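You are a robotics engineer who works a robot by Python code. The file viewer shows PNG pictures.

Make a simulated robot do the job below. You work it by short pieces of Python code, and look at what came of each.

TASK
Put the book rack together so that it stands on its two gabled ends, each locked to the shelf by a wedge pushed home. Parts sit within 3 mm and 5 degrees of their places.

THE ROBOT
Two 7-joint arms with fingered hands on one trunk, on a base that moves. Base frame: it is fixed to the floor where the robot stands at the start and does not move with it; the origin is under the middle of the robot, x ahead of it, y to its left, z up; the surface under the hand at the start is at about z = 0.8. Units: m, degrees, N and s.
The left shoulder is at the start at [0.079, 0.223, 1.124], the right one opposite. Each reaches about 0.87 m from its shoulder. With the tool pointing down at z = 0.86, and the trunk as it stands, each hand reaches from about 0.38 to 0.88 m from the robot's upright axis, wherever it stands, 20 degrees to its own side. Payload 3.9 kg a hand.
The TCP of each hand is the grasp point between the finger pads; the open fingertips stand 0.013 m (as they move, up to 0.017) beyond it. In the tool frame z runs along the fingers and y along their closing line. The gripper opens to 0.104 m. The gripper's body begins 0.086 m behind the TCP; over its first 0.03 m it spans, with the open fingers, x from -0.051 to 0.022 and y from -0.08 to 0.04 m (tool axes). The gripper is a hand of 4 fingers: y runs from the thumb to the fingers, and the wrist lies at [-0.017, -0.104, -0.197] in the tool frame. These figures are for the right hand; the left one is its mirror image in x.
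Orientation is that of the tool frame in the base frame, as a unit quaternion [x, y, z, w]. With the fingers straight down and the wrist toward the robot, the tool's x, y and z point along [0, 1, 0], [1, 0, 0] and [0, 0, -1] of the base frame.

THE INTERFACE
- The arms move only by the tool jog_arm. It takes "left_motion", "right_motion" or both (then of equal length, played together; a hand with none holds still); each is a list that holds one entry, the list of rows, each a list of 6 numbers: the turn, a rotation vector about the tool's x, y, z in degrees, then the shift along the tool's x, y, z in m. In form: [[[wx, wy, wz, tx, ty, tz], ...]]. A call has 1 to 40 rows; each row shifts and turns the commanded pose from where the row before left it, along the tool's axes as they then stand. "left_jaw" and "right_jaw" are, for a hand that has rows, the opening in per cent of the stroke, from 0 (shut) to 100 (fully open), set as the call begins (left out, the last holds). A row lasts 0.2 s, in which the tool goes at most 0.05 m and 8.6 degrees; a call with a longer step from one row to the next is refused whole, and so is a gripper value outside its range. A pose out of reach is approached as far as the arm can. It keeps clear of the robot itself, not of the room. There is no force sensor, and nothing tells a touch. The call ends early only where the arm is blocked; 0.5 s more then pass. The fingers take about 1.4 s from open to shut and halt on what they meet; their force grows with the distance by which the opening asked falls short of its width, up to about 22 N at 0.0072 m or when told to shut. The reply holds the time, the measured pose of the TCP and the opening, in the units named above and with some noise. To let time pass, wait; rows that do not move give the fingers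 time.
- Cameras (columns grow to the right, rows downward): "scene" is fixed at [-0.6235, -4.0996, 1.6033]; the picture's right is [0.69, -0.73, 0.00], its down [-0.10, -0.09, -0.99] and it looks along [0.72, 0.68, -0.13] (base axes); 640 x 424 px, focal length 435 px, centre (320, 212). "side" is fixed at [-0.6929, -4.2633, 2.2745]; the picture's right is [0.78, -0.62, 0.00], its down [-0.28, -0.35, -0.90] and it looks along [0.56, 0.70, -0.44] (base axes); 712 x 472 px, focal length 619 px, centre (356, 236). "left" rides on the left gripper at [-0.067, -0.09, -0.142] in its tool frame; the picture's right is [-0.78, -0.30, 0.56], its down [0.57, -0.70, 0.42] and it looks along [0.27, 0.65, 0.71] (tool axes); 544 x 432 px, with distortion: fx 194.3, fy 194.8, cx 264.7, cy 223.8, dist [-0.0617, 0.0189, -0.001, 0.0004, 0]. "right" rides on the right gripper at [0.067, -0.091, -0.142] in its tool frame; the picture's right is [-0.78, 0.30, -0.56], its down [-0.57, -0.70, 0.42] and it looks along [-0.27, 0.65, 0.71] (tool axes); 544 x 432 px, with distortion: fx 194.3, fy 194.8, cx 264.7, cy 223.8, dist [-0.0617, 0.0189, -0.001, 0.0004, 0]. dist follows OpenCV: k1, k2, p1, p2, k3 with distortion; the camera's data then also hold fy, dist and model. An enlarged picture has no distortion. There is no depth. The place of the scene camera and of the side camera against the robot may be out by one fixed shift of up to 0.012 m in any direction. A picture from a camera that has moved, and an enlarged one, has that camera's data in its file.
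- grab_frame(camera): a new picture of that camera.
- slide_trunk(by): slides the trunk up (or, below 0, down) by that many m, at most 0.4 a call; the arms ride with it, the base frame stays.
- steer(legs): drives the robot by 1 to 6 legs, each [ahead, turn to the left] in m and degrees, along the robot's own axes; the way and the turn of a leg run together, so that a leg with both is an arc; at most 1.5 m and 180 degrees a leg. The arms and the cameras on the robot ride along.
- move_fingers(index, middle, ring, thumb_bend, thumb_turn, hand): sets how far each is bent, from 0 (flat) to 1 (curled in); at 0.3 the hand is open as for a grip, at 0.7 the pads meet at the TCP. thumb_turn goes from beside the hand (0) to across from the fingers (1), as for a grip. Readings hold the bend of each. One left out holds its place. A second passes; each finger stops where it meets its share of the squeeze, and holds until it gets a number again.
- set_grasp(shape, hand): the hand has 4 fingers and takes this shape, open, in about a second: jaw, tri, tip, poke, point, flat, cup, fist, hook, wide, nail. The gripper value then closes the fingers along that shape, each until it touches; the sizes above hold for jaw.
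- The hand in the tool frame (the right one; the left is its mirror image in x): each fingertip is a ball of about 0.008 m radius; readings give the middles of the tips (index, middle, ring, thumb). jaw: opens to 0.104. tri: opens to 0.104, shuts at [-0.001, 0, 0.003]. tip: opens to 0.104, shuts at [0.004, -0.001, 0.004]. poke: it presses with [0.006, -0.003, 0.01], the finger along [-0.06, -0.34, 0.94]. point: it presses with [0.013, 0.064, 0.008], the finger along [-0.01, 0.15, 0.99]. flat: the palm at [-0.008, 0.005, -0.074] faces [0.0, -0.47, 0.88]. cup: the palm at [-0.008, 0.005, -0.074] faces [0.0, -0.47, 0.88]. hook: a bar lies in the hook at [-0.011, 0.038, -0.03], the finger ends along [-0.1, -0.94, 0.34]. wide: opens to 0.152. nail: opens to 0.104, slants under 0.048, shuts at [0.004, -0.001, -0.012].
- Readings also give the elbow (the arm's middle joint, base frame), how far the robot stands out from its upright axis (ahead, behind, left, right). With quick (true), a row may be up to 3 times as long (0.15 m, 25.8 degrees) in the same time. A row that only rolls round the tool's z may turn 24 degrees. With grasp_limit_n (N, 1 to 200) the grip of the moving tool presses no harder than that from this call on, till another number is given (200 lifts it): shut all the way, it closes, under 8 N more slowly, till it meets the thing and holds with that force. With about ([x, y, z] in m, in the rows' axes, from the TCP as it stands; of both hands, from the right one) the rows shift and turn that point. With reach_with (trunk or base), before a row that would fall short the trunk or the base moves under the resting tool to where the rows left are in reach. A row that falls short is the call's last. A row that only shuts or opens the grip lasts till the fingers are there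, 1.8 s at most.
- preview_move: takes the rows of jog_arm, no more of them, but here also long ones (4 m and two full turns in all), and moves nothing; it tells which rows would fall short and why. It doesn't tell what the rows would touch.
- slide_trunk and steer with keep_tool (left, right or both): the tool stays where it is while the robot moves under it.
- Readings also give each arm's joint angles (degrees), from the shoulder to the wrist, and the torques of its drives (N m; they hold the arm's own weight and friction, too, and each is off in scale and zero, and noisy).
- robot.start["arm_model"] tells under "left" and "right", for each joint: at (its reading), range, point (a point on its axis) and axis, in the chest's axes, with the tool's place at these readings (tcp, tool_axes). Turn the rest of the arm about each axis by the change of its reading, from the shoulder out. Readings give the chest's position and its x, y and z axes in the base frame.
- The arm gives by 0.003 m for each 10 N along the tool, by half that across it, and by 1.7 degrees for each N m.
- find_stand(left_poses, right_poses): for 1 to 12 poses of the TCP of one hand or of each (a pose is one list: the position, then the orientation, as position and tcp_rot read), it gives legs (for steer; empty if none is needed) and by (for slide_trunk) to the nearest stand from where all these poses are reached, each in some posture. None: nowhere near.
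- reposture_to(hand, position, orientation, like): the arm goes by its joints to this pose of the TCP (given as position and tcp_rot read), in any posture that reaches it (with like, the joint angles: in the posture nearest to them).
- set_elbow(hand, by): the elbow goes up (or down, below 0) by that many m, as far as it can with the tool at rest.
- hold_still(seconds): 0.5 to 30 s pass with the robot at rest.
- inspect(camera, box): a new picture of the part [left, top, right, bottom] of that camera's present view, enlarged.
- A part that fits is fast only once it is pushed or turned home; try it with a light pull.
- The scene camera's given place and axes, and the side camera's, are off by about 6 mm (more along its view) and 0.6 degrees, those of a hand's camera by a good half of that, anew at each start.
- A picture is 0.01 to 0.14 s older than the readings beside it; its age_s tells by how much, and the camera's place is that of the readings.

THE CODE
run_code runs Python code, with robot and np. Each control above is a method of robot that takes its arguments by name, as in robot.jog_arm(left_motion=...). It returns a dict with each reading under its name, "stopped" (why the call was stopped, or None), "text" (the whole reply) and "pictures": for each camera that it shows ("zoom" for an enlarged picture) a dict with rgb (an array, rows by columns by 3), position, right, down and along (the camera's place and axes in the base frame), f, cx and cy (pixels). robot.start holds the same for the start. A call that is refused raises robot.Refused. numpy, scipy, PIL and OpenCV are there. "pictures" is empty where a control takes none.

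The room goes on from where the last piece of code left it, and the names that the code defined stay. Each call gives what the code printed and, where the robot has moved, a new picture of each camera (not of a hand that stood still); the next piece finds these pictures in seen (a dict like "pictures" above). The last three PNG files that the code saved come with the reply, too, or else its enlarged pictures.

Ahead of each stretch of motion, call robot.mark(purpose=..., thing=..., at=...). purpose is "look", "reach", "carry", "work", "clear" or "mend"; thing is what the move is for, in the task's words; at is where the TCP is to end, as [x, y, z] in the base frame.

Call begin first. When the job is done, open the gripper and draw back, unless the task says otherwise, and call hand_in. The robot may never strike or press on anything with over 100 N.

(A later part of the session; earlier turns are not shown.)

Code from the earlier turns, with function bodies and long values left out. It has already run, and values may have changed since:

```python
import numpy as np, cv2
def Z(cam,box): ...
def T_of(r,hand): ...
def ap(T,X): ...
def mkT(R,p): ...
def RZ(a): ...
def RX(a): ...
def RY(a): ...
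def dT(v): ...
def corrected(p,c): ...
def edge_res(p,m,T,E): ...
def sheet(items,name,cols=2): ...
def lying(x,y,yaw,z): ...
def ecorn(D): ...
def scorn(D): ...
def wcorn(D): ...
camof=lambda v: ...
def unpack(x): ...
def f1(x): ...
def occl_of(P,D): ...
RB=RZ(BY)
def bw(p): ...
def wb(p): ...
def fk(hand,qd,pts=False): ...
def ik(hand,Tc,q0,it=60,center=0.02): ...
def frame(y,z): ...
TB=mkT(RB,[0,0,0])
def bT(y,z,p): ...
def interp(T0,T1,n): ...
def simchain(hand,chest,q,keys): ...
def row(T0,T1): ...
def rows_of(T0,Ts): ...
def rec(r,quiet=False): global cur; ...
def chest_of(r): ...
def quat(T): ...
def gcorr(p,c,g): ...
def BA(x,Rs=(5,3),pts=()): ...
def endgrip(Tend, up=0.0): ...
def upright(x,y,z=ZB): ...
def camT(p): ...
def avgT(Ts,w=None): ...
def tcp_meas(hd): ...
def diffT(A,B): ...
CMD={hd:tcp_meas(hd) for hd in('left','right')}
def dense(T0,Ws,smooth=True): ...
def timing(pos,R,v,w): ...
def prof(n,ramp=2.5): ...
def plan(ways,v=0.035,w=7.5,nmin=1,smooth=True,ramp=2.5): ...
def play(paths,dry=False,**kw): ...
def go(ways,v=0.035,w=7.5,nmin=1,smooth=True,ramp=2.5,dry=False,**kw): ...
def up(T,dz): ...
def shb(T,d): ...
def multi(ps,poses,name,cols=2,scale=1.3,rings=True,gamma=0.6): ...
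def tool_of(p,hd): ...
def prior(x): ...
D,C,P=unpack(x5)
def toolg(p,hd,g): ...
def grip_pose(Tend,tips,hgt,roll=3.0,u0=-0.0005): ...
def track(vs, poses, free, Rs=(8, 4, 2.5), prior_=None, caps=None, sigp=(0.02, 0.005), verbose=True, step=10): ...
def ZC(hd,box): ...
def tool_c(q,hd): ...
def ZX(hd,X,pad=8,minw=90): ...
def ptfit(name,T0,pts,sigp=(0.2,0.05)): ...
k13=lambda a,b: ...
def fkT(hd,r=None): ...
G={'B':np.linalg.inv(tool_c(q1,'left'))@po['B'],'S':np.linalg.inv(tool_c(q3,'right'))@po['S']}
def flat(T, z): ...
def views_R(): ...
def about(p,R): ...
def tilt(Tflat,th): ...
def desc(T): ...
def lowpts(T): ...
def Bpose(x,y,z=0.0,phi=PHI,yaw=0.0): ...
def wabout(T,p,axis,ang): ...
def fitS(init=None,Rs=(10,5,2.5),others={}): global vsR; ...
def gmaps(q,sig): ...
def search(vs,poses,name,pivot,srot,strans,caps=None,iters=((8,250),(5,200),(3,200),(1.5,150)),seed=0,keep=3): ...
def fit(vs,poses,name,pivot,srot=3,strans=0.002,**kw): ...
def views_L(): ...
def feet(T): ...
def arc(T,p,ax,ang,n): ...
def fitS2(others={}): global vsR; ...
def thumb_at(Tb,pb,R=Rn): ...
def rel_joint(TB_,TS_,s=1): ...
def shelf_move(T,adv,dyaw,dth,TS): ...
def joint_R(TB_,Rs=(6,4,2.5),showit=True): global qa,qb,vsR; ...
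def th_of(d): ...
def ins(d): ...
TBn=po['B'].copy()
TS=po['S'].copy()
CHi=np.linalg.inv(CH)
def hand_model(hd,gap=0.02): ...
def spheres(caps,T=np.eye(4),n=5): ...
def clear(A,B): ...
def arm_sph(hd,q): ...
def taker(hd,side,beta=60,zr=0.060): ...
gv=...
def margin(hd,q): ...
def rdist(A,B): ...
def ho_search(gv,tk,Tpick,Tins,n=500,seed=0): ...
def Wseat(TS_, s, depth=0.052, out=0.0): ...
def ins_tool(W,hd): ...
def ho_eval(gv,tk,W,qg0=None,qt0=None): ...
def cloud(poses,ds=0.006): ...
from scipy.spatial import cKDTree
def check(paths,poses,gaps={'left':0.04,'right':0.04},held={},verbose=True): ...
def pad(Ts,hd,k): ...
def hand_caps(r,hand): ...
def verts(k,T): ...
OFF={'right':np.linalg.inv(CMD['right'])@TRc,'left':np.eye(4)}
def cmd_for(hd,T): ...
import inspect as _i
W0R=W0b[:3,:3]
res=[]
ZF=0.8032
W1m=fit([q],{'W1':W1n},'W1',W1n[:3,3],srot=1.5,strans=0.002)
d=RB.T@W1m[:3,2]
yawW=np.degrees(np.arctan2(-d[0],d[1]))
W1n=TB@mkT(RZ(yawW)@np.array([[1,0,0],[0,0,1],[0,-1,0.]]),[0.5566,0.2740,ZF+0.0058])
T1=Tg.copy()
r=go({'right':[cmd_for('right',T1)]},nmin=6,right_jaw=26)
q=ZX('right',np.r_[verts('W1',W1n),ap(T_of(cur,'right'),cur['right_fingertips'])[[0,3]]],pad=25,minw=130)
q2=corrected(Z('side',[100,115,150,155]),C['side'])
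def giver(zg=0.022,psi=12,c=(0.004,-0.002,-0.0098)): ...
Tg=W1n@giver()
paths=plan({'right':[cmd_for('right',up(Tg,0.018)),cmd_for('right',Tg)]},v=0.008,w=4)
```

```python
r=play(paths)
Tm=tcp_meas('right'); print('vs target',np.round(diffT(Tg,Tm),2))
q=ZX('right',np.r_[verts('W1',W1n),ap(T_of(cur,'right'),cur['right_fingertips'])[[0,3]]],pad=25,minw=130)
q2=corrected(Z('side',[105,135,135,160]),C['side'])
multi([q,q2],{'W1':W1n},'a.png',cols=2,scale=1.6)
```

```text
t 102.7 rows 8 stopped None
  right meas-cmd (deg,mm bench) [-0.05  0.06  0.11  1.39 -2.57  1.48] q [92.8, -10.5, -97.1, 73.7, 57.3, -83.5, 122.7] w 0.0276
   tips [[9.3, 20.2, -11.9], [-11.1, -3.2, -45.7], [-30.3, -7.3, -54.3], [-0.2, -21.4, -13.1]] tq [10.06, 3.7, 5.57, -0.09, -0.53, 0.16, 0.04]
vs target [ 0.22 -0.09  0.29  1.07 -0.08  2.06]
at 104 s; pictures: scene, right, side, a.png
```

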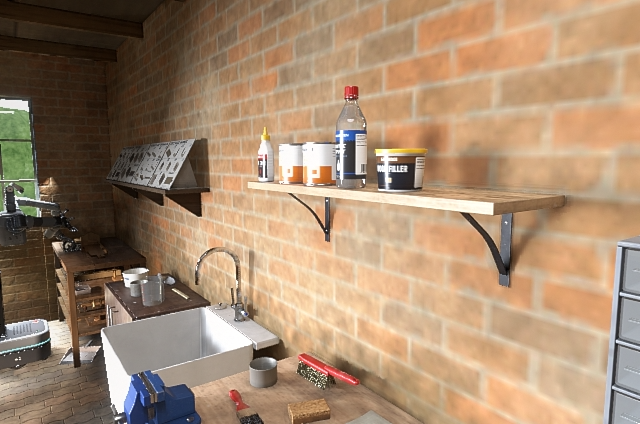

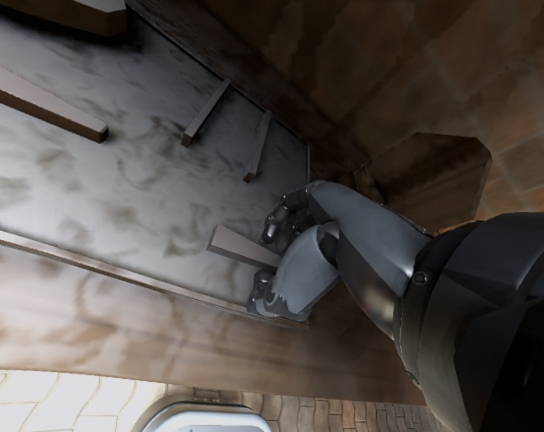

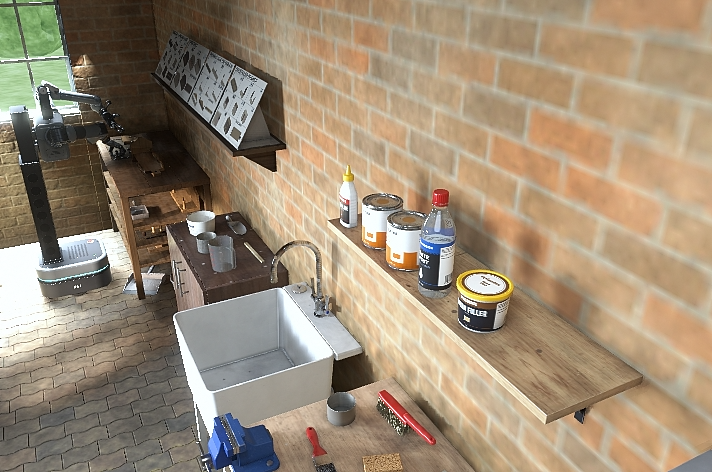

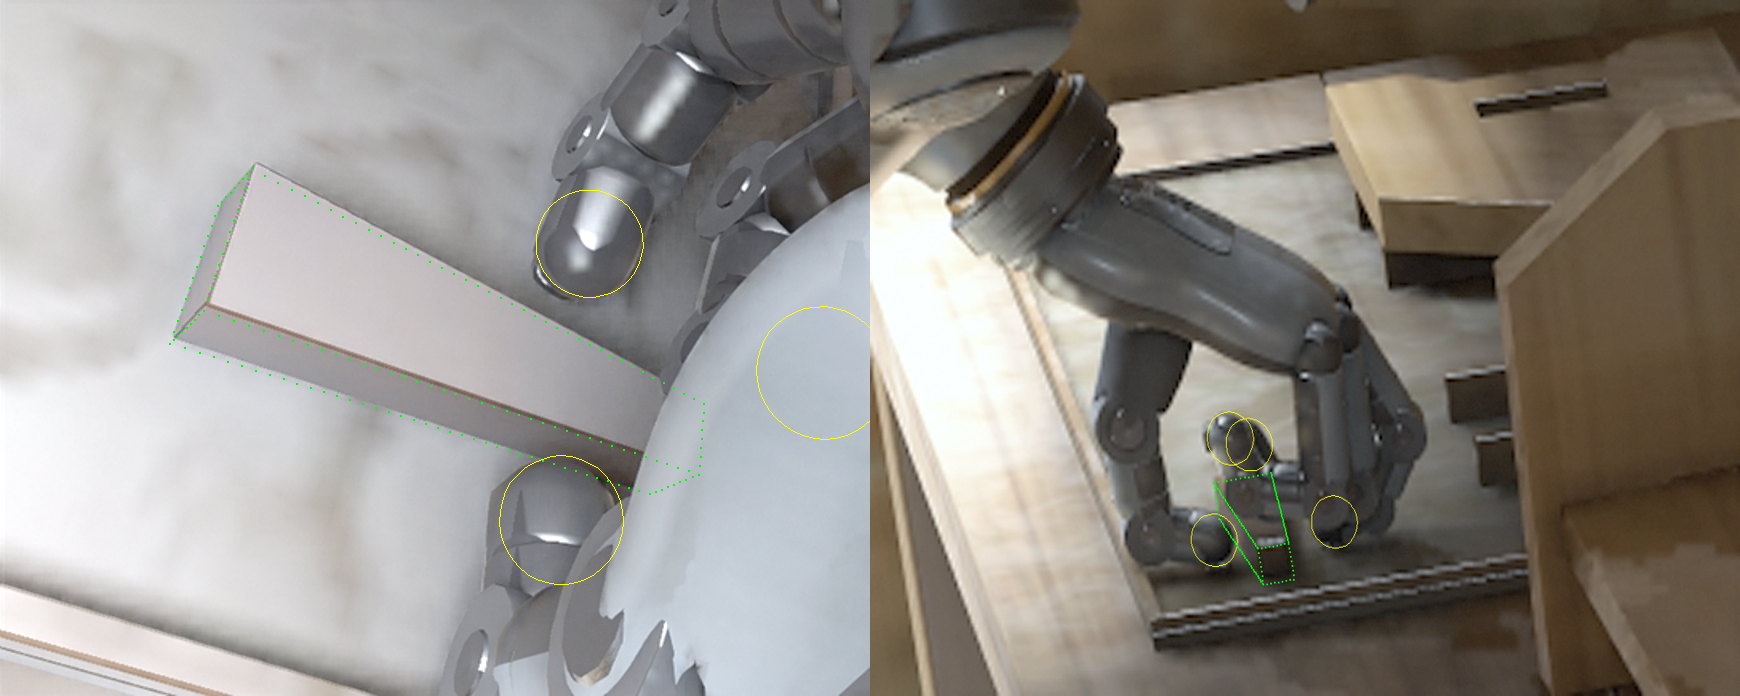

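```python
r=robot.jog_arm(right_motion=[[[0,0,0,0,0,0]]],right_jaw=0,grasp_limit_n=6); rec(r,True)
print(r['clock'],r['right_gripper_width'],r['right_fingertips'],r['right_bend'])
if r['right_gripper_width']>0.006:
    robot.mark(purpose='carry',thing='wedge',at=[round(float(x),3) for x in up(Tg,0.03)[:3,3]])
    r=go({'right':[up(CMD['right'],0.03)]},v=0.009)
Wp=tcp_meas('right')@np.linalg.inv(up(Tg,0.002))@W1n
q=ZX('right',np.r_[verts('W1',Wp),ap(T_of(cur,'right'),cur['right_fingertips'])[[0,3]]],pad=25,minw=130)
q2=corrected(Z('side',[105,130,135,155]),C['side'])
multi([q,q2],{'W1':Wp},'a.png',cols=2,scale=1.6)
```

```text
106.3 0.018 [[0.0084, 0.013, -0.0117], [-0.0111, -0.0032, -0.0457], [-0.0303, -0.0073, -0.0543], [0.0015, -0.018, -0.0145]] [0.74, 0.93, 0.95, 0.5, 1.0]
t 108.1 rows 6 stopped None
  right meas-cmd (deg,mm bench) [-0.1   0.13  0.2  -0.08 -2.77 -0.94] q [94.6, -8.3, -93.9, 76.8, 58.1, -86.3, 121.8] w 0.0092
   tips [[8.7, 10.0, -11.9], [-10.9, -3.0, -56.9], [-31.0, -4.4, -64.0], [0.8, -15.4, -12.3]] tq [13.23, 5.36, 7.58, -0.71, -1.14, -0.47, 0.05]
at 109 s; pictures: scene, right, side, a.png
```

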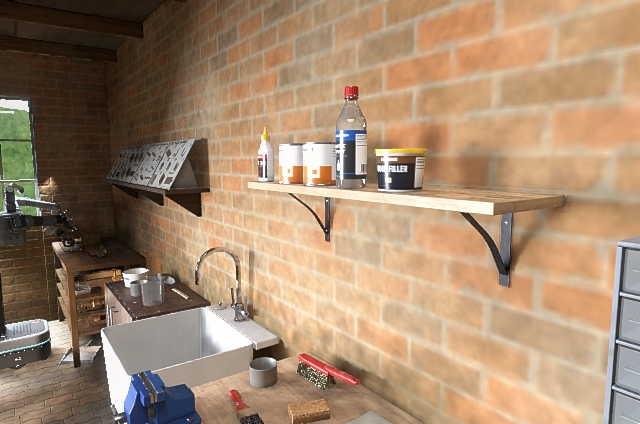

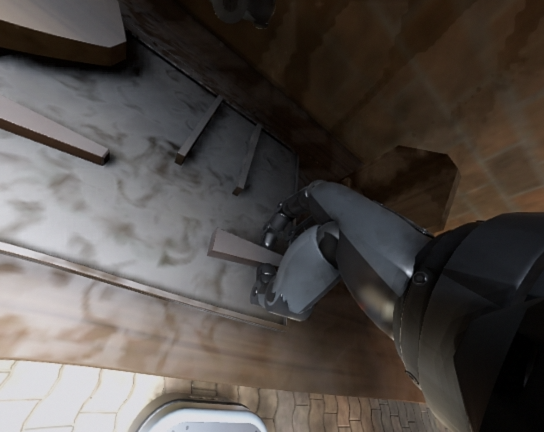

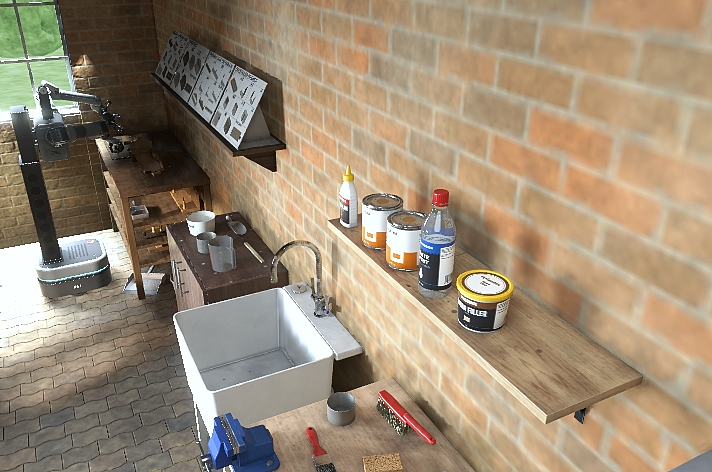

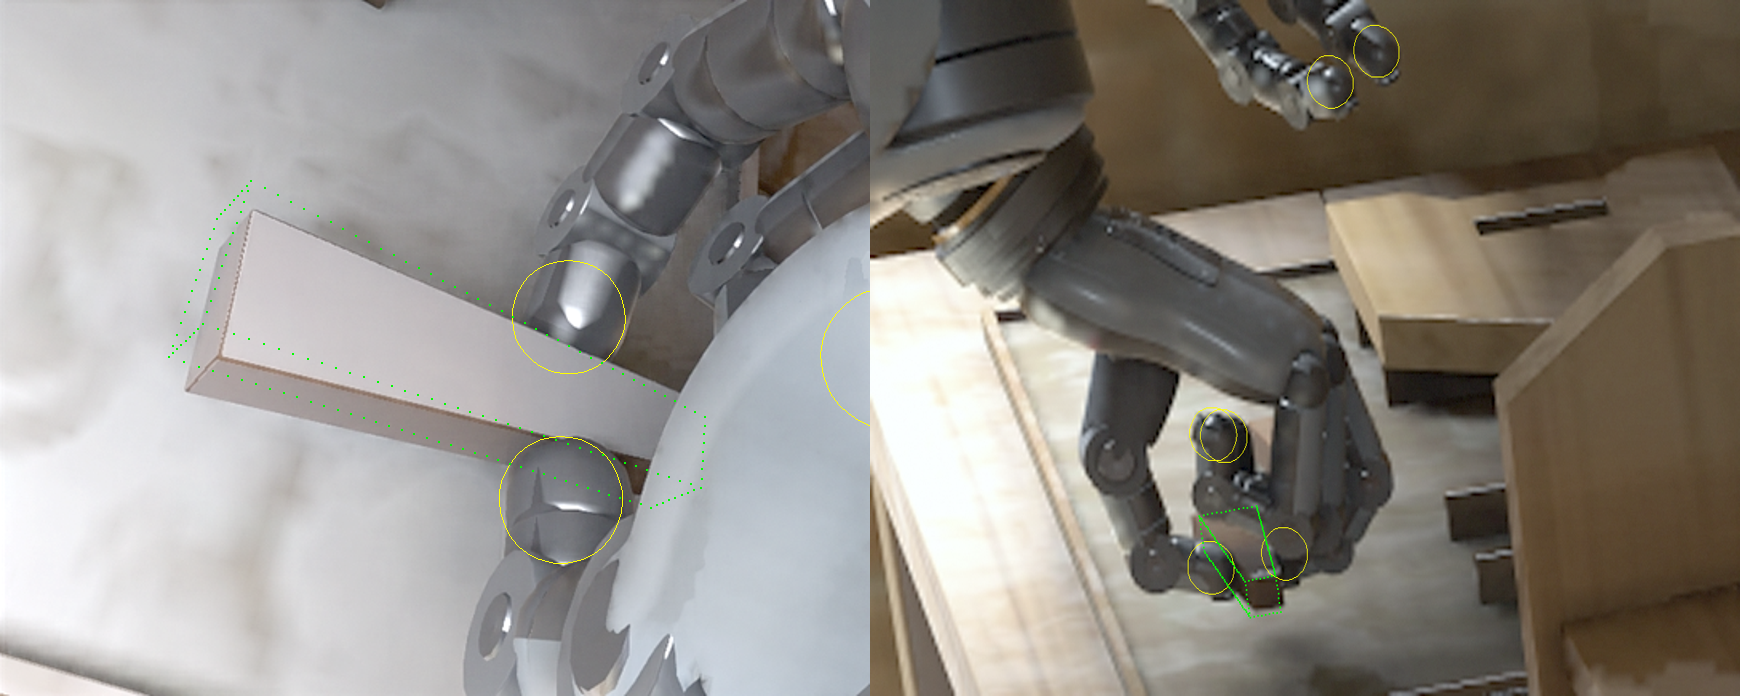

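```python
def fit_held(hd,name,Wp,srot=6,strans=0.002,pivot_z=0.022,others=()):
    q=ZX(hd,verts(name,Wp),pad=22,minw=130); Tc=tool_c(q,hd)
    W=fit([q],{name:Wp},name,ap(Wp,[[0,0,pivot_z]])[0],srot=srot,strans=strans)
    return q,W,np.linalg.inv(Tc)@W
q,Wf,G['W1']=fit_held('right','W1',Wp)
print('in tool',np.round(diffT(np.linalg.inv(giver()),G['W1']),1),np.round(G['W1'],3))
multi([q],{'W1':Wf},'a.png',cols=1,scale=1.6)
gv=np.linalg.inv(G['W1'])
W0R=(np.linalg.inv(TB)@W1n)[:3,:3]; res=[]
for yaw in (-35,-27,-15):
  for rx in (10,20,30):
    for ry in (0,15):
      for p in ((0.62,0.25,0.97),(0.65,0.24,1.0)):
        W=TB@mkT(RZ(yaw)@RX(rx)@RY(ry)@W0R,p)
        qg,eg,_=ik('right',CHi@W@gv,list(cur['right_joint angles']),it=25); qt,et,_=ik('left',CHi@W@taker('left',1),list(cur['left_joint angles']),it=25)
        if max(eg,et)>1e-3: continue
        A=spheres(hand_model('right',.012),W@gv); B=spheres(hand_model('left',.012),W@taker('left',1)); a=arm_sph('right',qg); b=arm_sph('left',qt)
        res.append((round(min(margin('right',qg),margin('left',qt)),1),yaw,rx,ry,p,np.round(qg),np.round(qt),min(clear(a,b)[0],clear(a,B)[0],clear(A,b)[0])))
res.sort(key=lambda a:-a[0])
for o in res[:8]: print(o)
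```

```text
search W1 [12.3, 12.3, 12.2] of 41 [  6.  -11.7  -0.7  -0.6  -0.4  -1.3]
Traceback (most recent call last):
  File "code69", line 6, in <module>
    q,Wf,G['W1']=fit_held('right','W1',Wp)
                 ~~~~~~~~^^^^^^^^^^^^^^^^^
  File "code69", line 4, in fit_held
    W=fit([q],{name:Wp},name,ap(Wp,[[0,0,pivot_z]])[0],srot=srot,strans=strans)
  File "code36", line 43, in fit
    return track([(q,[name]) for q in vs],poses,[name],Rs=(3.5,2.5),caps=kw.get('caps'))[name]
           ~~~~~^^^^^^^^^^^^^^^^^^^^^^^^^^^^^^^^^^^^^^^^^^^^^^^^^^^^^^^^^^^^^^^^^^^^^^^^
  File "code25", line 27, in track
    e=np.concatenate([edge_res(q,m,po[m['name']],E[m['name']])/m['w'] for q,m in MS]); sd=np.sqrt(np.diag(np.linalg.inv(sol.jac.T@sol.jac)))
ValueError: need at least one array to concatenate
at 111 s; pictures: 309_zoom.png
```

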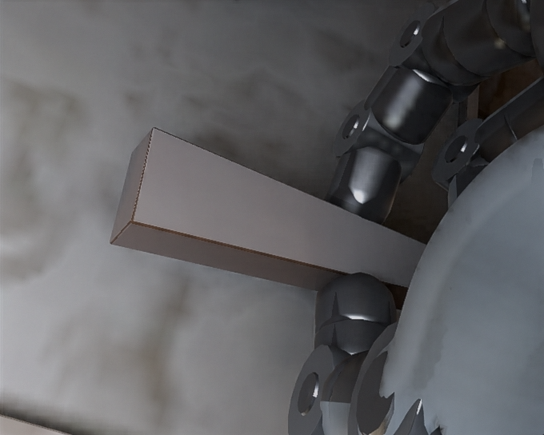

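```python
def fit_held(hd,name,Wp,srot=5,strans=0.002,pivot_z=0.022,caps=[]):
    q=ZX(hd,verts(name,Wp),pad=22,minw=130); Tc=tool_c(q,hd)
    W=search([q],{name:Wp},name,ap(Wp,[[0,0,pivot_z]])[0],srot,strans,caps=caps)
    W=track([(q,[name])],{name:W},[name],Rs=(6,3.5,2.5),caps=caps)[name]
    return q,W,np.linalg.inv(Tc)@W
q,Wf,G['W1']=fit_held('right','W1',Wp)
print('in tool',np.round(G['W1'],4)); print('tips in wedge',np.round(ap(np.linalg.inv(G['W1']),np.array(cur['right_fingertips'])[[0,3]])*1000,1))
multi([q],{'W1':Wf},'a.png',cols=1,scale=1.6)
gv=np.linalg.inv(G['W1'])
W0R=(np.linalg.inv(TB)@W1n)[:3,:3]; res=[]
for yaw in (-35,-27,-15):
  for rx in (10,20,30):
    for ry in (0,15):
      for p in ((0.62,0.25,0.97),(0.65,0.24,1.0)):
        W=TB@mkT(RZ(yaw)@RX(rx)@RY(ry)@W0R,p)
        qg,eg,_=ik('right',CHi@W@gv,list(cur['right_joint angles']),it=25); qt,et,_=ik('left',CHi@W@taker('left',1),list(cur['left_joint angles']),it=25)
        if max(eg,et)>1e-3: continue
        A=spheres(hand_model('right',.012),W@gv); B=spheres(hand_model('left',.012),W@taker('left',1)); a=arm_sph('right',qg); b=arm_sph('left',qt)
        res.append((round(min(margin('right',qg),margin('left',qt)),1),yaw,rx,ry,p,np.round(qg),np.round(qt),min(clear(a,b)[0],clear(a,B)[0],clear(A,b)[0])))
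res.sort(key=lambda a:-a[0])
for o in res[:8]: print(o)
```

```text
search W1 [16.7, 16.6, 15.4] of 68 [ 1.4 -9.8 -3.7 -1.4 -0.1 -2.1]
track n 37 inl 22 med 0.70
   W1 moved [-0.93 -0.29 -0.01 -3.75 -5.42  3.53] sd [0.76 0.67 0.77 1.39 1.62 1.43]
in tool [[ 0.3747  0.0265  0.9268 -0.0818]
 [ 0.9248  0.0599 -0.3756  0.154 ]
 [-0.0655  0.9978 -0.0021  0.0417]
 [ 0.      0.      0.      1.    ]]
tips in wedge [[ -95.7  -59.7  138.1]
 [-122.1  -61.9  140.3]]
(np.float64(14.7), -35, 30, 15, (0.65, 0.24, 1.0), array([122.,  -8., -64.,  45.,  85., -92., 137.]), array([ 50., 103., -42., 127., 100., -56., 153.]), -0.0193)
(np.float64(11.4), -35, 30, 15, (0.62, 0.25, 0.97), array([118.,  -7., -66.,  56.,  84., -91., 146.]), array([ 43., 111., -42., 133., 101., -47., 151.]), -0.0193)
(np.float64(10.8), -27, 30, 0, (0.65, 0.24, 1.0), array([123., -11., -70.,  53.,  78., -93., 144.]), array([ 41., 114., -43., 133.,  99., -31., 152.]), -0.0193)
(np.float64(7.1), -27, 30, 15, (0.62, 0.25, 0.97), array([116.,  -2., -65.,  65.,  84., -90., 142.]), array([ 37., 115., -37., 137.,  95., -45., 165.]), -0.0193)
(np.float64(6.7), -27, 30, 15, (0.65, 0.24, 1.0), array([118.,  -2., -64.,  56.,  86., -91., 135.]), array([ 44., 105., -37., 131.,  94., -56., 165.]), -0.0193)
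(np.float64(6.0), -27, 30, 0, (0.62, 0.25, 0.97), array([121., -11., -71.,  59.,  78., -93., 151.]), array([ 33., 122., -43., 138., 100., -21., 150.]), -0.0193)
(np.float64(2.1), -35, 30, 0, (0.62, 0.25, 0.97), array([126., -21., -72.,  39.,  81., -94., 149.]), array([ 46., 116., -52., 132., 114., -28., 129.]), -0.0193)
(np.float64(2.1), -15, 20, 0, (0.62, 0.25, 0.97), array([124., -14., -73.,  55.,  84., -93., 135.]), array([  6., 138., -22., 140., 110.,  -2., 163.]), -0.0193)
at 113 s; pictures: a.png
```

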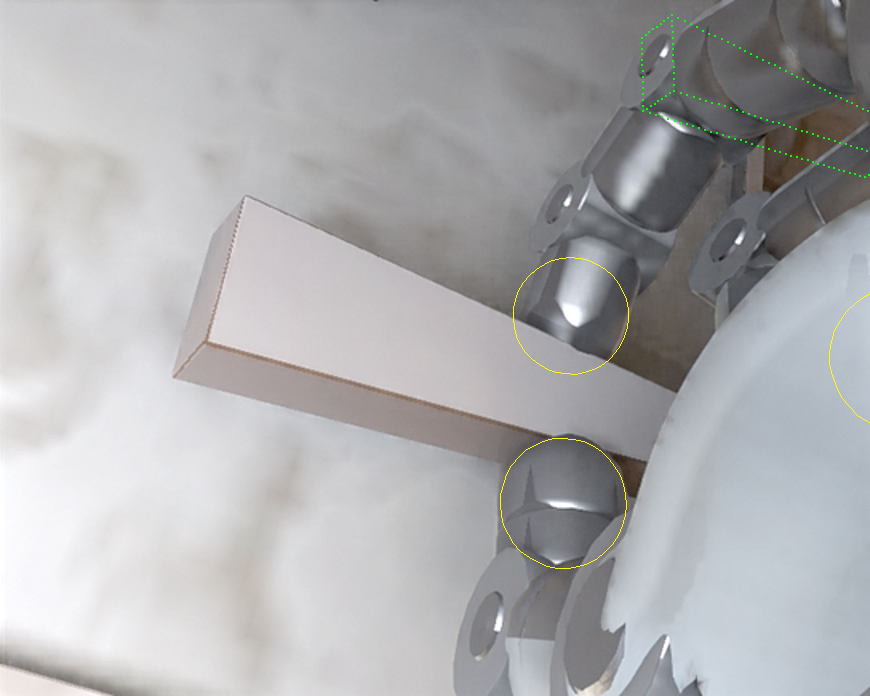

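```python
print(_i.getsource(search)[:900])
def fit_held(hd,name,Wp,srot=5,strans=0.002,pivot_z=0.022,caps=[]):
    q=ZX(hd,verts(name,Wp),pad=22,minw=130); Tc=tool_c(q,hd)
    W=search([q],{name:Wp},name,np.array([0,0,pivot_z]),srot,strans,caps=caps)
    W=track([(q,[name])],{name:W},[name],Rs=(6,3.5,2.5),caps=caps)[name]
    return q,W,np.linalg.inv(Tc)@W
q,Wf,G['W1']=fit_held('right','W1',Wp)
print('in tool',np.round(G['W1'],4)); print('tips in wedge',np.round(ap(np.linalg.inv(G['W1']),np.array(cur['right_fingertips'])[[0,3]])*1000,1))
multi([q],{'W1':Wf},'a.png',cols=1,scale=1.6)
def ho_cands(gvh,tkh,gv,cands,qg0,qt0):
    res=[]
    for key,W in cands:
        qg,eg,_=ik(gvh,CHi@W@gv,list(qg0),it=25); qt,et,_=ik(tkh,CHi@W@taker(tkh,1),list(qt0),it=25)
        if max(eg,et)>1e-3: continue
        A=spheres(hand_model(gvh,.012),W@gv); B=spheres(hand_model(tkh,.012),W@taker(tkh,1)); a=arm_sph(gvh,qg); b=arm_sph(tkh,qt)
        res.append((round(min(margin(gvh,qg),margin(tkh,qt)),1),key,np.round(qg),np.round(qt),min(clear(a,b)[0],clear(a,B)[0],clear(A,b)[0]),W))
    res.sort(key=lambda a:-a[0])
    for o in res[:8]: print(o[:5])
    return res
cands=[((yaw,rx,ry,p),TB@mkT(RZ(yaw)@RX(rx)@RY(ry)@W0R,p)) for yaw in(-35,-27,-15) for rx in(10,20,30) for ry in(0,15) for p in((0.62,0.25,0.97),(0.65,0.24,1.0))]
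res=ho_cands('right','left',np.linalg.inv(G['W1']),cands,cur['right_joint angles'],cur['left_joint angles'])
```

```text
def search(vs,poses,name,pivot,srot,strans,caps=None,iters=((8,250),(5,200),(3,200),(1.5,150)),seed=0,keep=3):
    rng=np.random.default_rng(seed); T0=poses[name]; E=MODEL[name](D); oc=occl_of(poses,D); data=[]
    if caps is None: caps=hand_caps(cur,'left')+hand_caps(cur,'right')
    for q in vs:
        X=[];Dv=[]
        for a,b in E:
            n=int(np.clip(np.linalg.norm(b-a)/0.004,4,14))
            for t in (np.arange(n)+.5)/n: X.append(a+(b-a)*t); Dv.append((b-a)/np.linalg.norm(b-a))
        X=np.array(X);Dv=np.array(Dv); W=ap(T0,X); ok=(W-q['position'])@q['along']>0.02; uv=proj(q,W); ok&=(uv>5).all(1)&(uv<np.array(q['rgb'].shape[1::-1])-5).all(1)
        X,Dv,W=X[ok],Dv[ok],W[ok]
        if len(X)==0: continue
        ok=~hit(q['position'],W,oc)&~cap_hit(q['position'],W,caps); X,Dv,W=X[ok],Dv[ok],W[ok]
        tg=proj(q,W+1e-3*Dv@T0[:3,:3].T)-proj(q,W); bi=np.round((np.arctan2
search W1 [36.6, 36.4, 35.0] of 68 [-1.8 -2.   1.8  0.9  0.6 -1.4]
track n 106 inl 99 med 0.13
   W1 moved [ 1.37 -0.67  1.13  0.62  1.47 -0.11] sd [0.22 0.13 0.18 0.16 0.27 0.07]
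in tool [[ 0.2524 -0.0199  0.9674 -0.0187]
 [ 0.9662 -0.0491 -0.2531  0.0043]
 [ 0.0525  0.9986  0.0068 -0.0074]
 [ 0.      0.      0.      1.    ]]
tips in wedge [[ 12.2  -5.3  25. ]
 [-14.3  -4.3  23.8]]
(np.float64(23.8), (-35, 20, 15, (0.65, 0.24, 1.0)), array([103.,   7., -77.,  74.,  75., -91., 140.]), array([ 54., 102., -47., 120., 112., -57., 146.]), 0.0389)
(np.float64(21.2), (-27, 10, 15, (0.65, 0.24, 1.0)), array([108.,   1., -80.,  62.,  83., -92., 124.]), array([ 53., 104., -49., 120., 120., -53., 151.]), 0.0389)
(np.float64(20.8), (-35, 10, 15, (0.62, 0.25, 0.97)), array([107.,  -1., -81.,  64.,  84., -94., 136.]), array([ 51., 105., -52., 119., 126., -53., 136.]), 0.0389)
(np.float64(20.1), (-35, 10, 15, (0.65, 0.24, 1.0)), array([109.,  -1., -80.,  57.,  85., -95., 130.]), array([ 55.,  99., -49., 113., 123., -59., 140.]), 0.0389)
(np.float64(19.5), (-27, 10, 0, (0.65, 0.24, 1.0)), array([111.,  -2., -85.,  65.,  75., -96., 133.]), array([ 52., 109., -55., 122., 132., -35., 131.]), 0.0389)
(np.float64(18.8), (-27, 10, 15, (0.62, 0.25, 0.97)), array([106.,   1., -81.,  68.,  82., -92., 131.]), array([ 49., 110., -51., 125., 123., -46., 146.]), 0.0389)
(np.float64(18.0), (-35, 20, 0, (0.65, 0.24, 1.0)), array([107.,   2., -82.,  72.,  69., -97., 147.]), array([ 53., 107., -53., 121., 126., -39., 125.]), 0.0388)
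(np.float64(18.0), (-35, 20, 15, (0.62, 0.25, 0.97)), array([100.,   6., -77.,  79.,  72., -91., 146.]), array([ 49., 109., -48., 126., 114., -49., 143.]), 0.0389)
at 115 s; pictures: a.png
```

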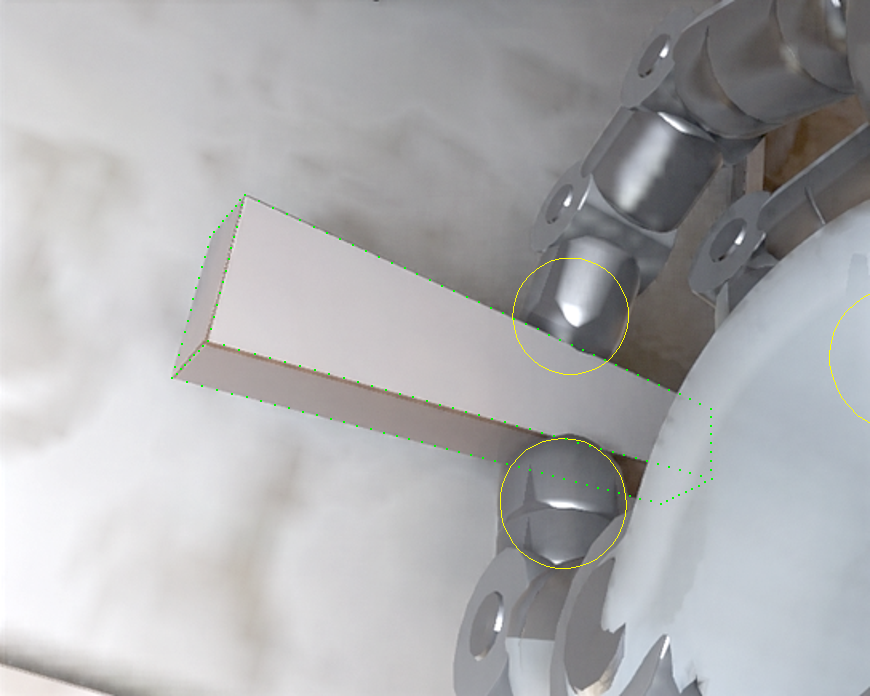

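```python
Who=res[0][5]; TRho=Who@np.linalg.inv(G['W1']); TLho=Who@taker('left',1); TLsb=TLho@mkT(np.eye(3),[0,0,-0.045])
for g in (0.012,0.03,0.04,0.05):
    print(g,[clear(spheres(hand_model('right',.012),TRho),spheres(hand_model('left',g),TLho@mkT(np.eye(3),[0,0,-d])))[0] for d in(0,0.01,0.02,0.045)])
mid=interp(CMD['right'],TRho,4)[1]; mid=shb(mid,[-0.02,0,0.02])
paths=plan({'right':[mid,cmd_for('right',TRho)],'left':[TLsb]},v=0.03,w=6.5)
check(paths,{'B':TBn,'S':TS,'A':P['A'],'W2':P['W2']},gaps={'left':0.06,'right':0.012},held={'right':'W1'})
play(paths,dry=True)
```

```text
0.012 [0.0096, 0.0132, 0.0184, 0.0309]
0.03 [0.0118, 0.0152, 0.0183, 0.0271]
0.04 [0.014, 0.0162, 0.0165, 0.0256]
0.05 [0.0151, 0.0151, 0.0151, 0.0245]
L hand, arm, low [held, low] | R hand, arm, low [held, low] | between (mm)
[[138 285 141  77 173  22 109  37  63]
 [141 289 143  73 177  37 116  53  59]
 [147 295 146  68 185  62 132  79  52]
 [152 302 150  67 192  85 131 104  46]
 [159 310 153  70 200 106 129 129  35]
 [165 318 157  65 207 125 123 150  32]
 [171 327 161  59 211 141 120 168  37]
 [178 336 164  53 212 154 116 184  34]
 [181 341 167  49 212 161 114 193  25]
 [180 342 167  48 212 163 113 195  22]]
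end q {'left': array([ 54., 110., -47., 120., 121., -57., 138.]), 'right': array([ 98.,   5., -71.,  73.,  68., -95., 138.])}
PREVIEW 10 rows: every row is in reach
left fingertips at the last pose, as now bent (base frame): [[0.726, 0.218, 0.987], [0.704, 0.212, 0.982], [0.665, 0.23, 1.061], [0.708, 0.168, 1.094]]
right fingertips at the last pose, as now bent (base frame): [[0.711, 0.117, 1.01], [0.684, 0.101, 1.049], [0.666, 0.091, 1.051], [0.69, 0.134, 1.016]]
at 118 s; pictures: scene, side
```

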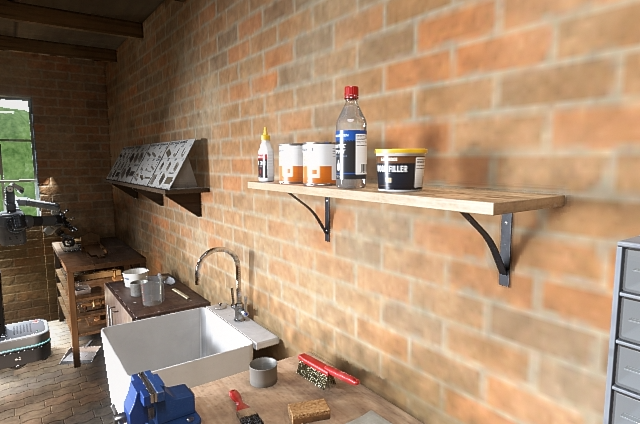

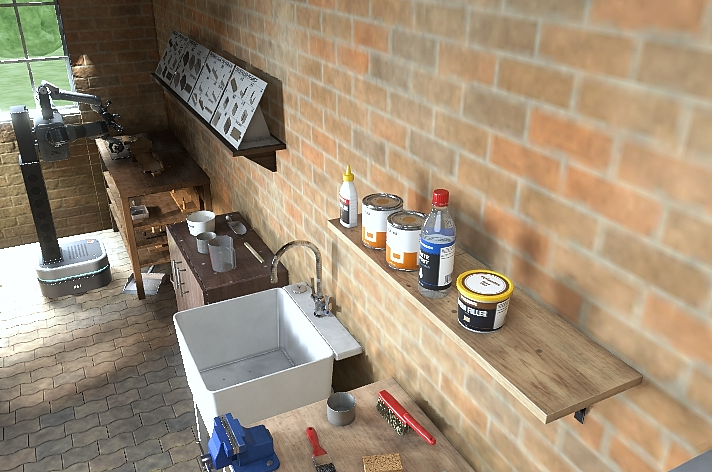

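```python
TLsb=TLho@mkT(np.eye(3),[0,0,-0.06])
mid=shb(interp(CMD['right'],TRho,4)[1],[0.0,-0.02,0.02])
paths=plan({'right':[mid,cmd_for('right',TRho)],'left':[TLsb]},v=0.03,w=6.5)
def held_vs(paths,hd,name,other,gap):
    o=[]
    for i,T in enumerate(paths[hd]):
        X=cloud({name:T@G[name]},0.005); S=spheres(hand_model(other,gap),paths[other][i] if other in paths else CMD[other])
        o.append((cKDTree(X).query(S[0])[0]-S[1]).min())
    return np.round(np.array(o)*1000)
c=held_vs(paths,'right','W1','left',0.07); print(c)
check(paths,{'B':TBn,'S':TS,'A':P['A'],'W2':P['W2']},gaps={'left':0.06,'right':0.012},held={'right':'W1'})
if c.min()>15:
    robot.mark(purpose='carry',thing='wedge',at=[round(float(x),3) for x in TRho[:3,3]])
    r=play(paths,left_jaw=38)
    Wp=tcp_meas('right')@G['W1']
    q,Wf,G['W1']=fit_held('right','W1',Wp,srot=3)
    qL=ZX('left',np.r_[verts('W1',Wf),ap(T_of(cur,'left'),cur['left_fingertips'])[[0,1,3]]],pad=20,minw=130)
    multi([q,qL],{'W1':Wf},'a.png',cols=2,scale=1.6)
```

```text
[106.  95.  78.  63.  50.  41.  42.  42.  47.  47.]
L hand, arm, low [held, low] | R hand, arm, low [held, low] | between (mm)
[[138 285 141  75 172  21 111  36  64]
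 [141 290 144  64 172  35 121  50  60]
 [147 297 148  51 175  57 119  74  59]
 [153 305 152  45 179  78 108  98  60]
 [158 313 156  47 187 100 105 122  54]
 [164 322 160  48 195 119 104 143  46]
 [170 330 165  46 202 136 106 163  46]
 [176 340 169  46 208 151 109 181  45]
 [180 345 172  48 211 160 112 192  35]
 [181 347 173  48 212 163 113 195  32]]
end q {'left': array([ 54., 112., -47., 119., 124., -58., 135.]), 'right': array([ 99.,   5., -71.,  73.,  68., -95., 138.])}
t 120.2 rows 10 stopped None
  right meas-cmd (deg,mm bench) [-0.27 -0.3   0.12  0.81 -1.42 -1.72] q [101.5, 6.6, -75.3, 73.8, 72.1, -91.9, 139.6] w 0.0084
   tips [[8.7, 10.0, -11.9], [-10.1, -1.8, -56.8], [-29.4, -4.1, -63.4], [1.4, -14.5, -13.2]] tq [15.52, 7.9, 7.62, -0.95, -1.43, -0.05, 0.08]
  left meas-cmd (deg,mm bench) [0.17 0.13 0.38 1.11 1.38 0.85] q [51.9, 111.6, -45.1, 119.1, 123.7, -57.7, 135.7] w 0.0402
   tips [[-9.2, 27.3, 4.6], [11.2, 27.9, 4.4], [30.7, -7.2, -53.6], [-0.1, -28.4, 2.7]] tq [10.21, 9.64, 7.06, -1.81, -0.75, 0.7, 0.04]
search W1 [33.5, 33.4, 33.4] of 68 [ 1.1 -0.5 -0.2 -0.1  1.2  0.3]
track n 110 inl 97 med 0.21
   W1 moved [-1.02  0.64 -1.79 -1.18 -2.04  0.1 ] sd [0.22 0.13 0.2  0.16 0.26 0.07]
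at 120 s; pictures: scene, right, left, side, a.png
```

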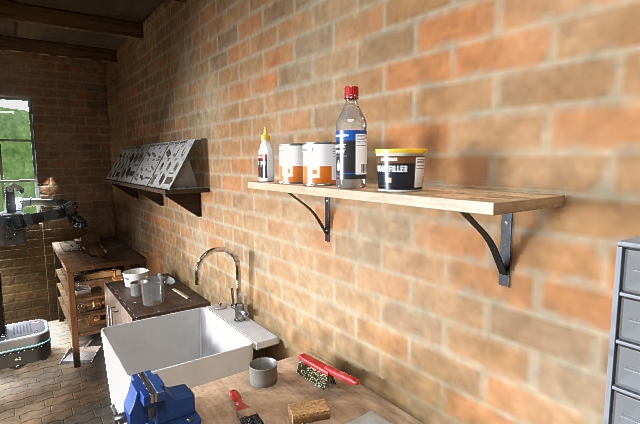

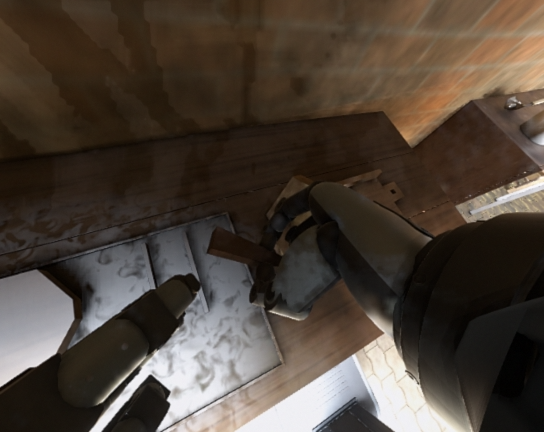

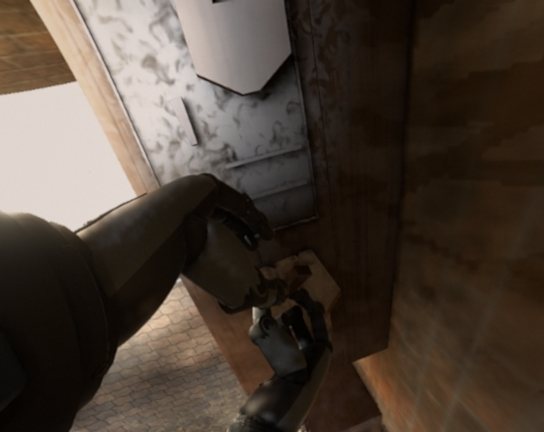

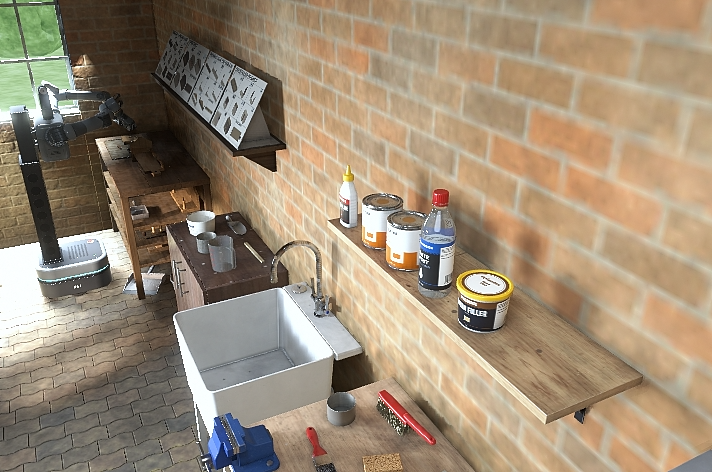

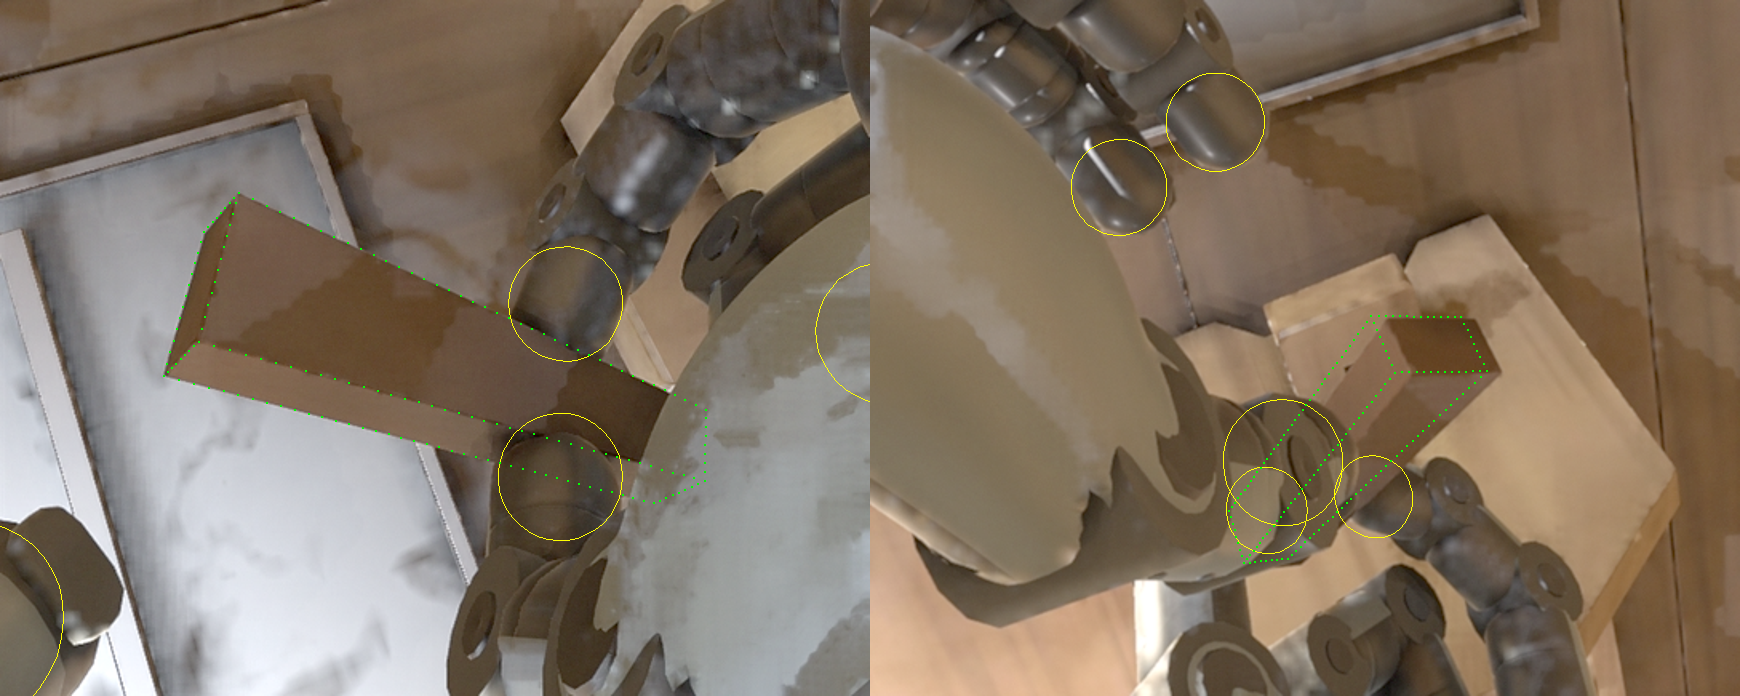

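```python
def setcam(q,T):
    q=dict(q); q['position']=T[:3,3].copy(); q['right']=T[:3,0].copy(); q['down']=T[:3,1].copy(); q['along']=T[:3,2].copy(); return q
def tool_avg(hd,n=6):
    return avgT([tool_c(corrected(robot.grab_frame(camera=hd)['pictures'][hd],C[hd]),hd) for _ in range(n)])
def recam(q,hd,Tt):   # put the picture on the averaged tool pose
    return setcam(q,Tt@np.linalg.inv(tool_c(q,hd))@camT(q))
TLm=tool_avg('left'); TRm=tool_avg('right')
qR=recam(ZX('right',verts('W1',Wf),pad=22,minw=130),'right',TRm); qL=recam(ZX('left',verts('W1',Wf),pad=12,minw=100),'left',TLm)
W=TRm@G['W1']
WL=search([qL],{'W1':W},'W1',np.array([0,0,0.05]),0.7,0.002,caps=[])
W2v=track([(qR,['W1']),(qL,['W1'])],{'W1':avgT([W,WL])},['W1'],Rs=(8,5,3),caps=[])['W1']
print('L-only vs R-only',np.round(diffT(W,WL),2),'joint vs R',np.round(diffT(W,W2v),2))
multi([qR,qL],{'W1':W2v},'a.png',cols=2,scale=1.6)
```

```text
search W1 [28.7, 26.7, 26.4] of 68 [-0.2  0.3 -0.2  1.9 -1.4  0.7]
track n 147 inl 112 med 0.46
   W1 moved [-0.83  0.32  0.18 -1.66 -0.82 -0.16] sd [0.11 0.08 0.19 0.08 0.12 0.04]
L-only vs R-only [-0.31  0.06 -0.26  1.77 -0.95  1.32] joint vs R [-0.76  0.7  -0.19 -0.62 -0.11  1.68]
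at 120 s; pictures: a.png
```

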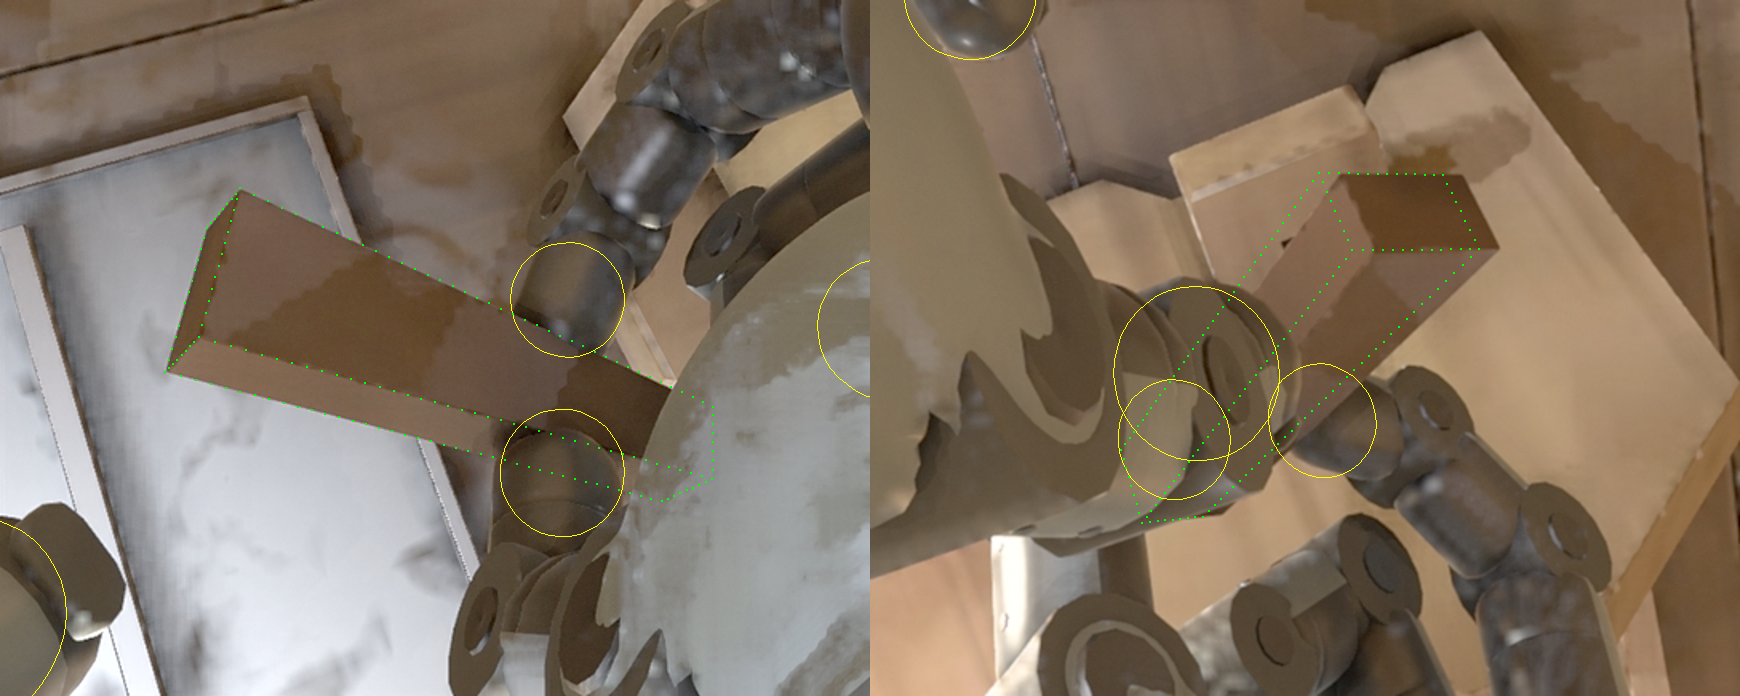

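```python
Wh=avgT([W,WL]); Wh[:3,3]=0.35*W[:3,3]+0.65*WL[:3,3]
OFF['left']=np.linalg.inv(CMD['left'])@TLm
TLho=Wh@taker('left',1,zr=0.059)
robot.mark(purpose='reach',thing='wedge',at=[round(float(x),3) for x in TLho[:3,3]])
r=go({'left':[cmd_for('left',TLho)]},v=0.014,left_jaw=28)
TLm=tool_avg('left'); TRm=tool_avg('right'); print('vs target',np.round(diffT(TLho,TLm),2))
tl=ap(TLm,cur['left_fingertips'])[[0,1,3]]
qR=recam(ZX('right',np.r_[verts('W1',Wh),tl],pad=22,minw=130),'right',TRm); qL=recam(ZX('left',np.r_[verts('W1',Wh),tl],pad=15,minw=100),'left',TLm)
print('tips in wedge',np.round(ap(np.linalg.inv(Wh),tl)*1000,1))
multi([qR,qL],{'W1':Wh},'a.png',cols=2,scale=1.6)
```

```text
t 121.9 rows 7 stopped None
  left meas-cmd (deg,mm bench) [-0.07  0.23  0.12  0.46 -1.12  0.56] q [51.4, 102.1, -45.6, 120.6, 113.1, -53.6, 143.8] w 0.0288
   tips [[-8.5, 22.0, 4.0], [10.4, 22.6, 3.9], [30.7, -7.2, -53.6], [0.4, -23.9, 3.3]] tq [10.95, 9.16, 7.34, -0.17, -0.82, 0.86, -0.03]
vs target [-0.12  0.12 -0.19 -0.75 -1.84  0.68]
tips in wedge [[  5.3  20.6  65.3]
 [ -4.2  21.2  49. ]
 [  0.2 -25.3  58.1]]
at 122 s; pictures: scene, left, side, a.png
```

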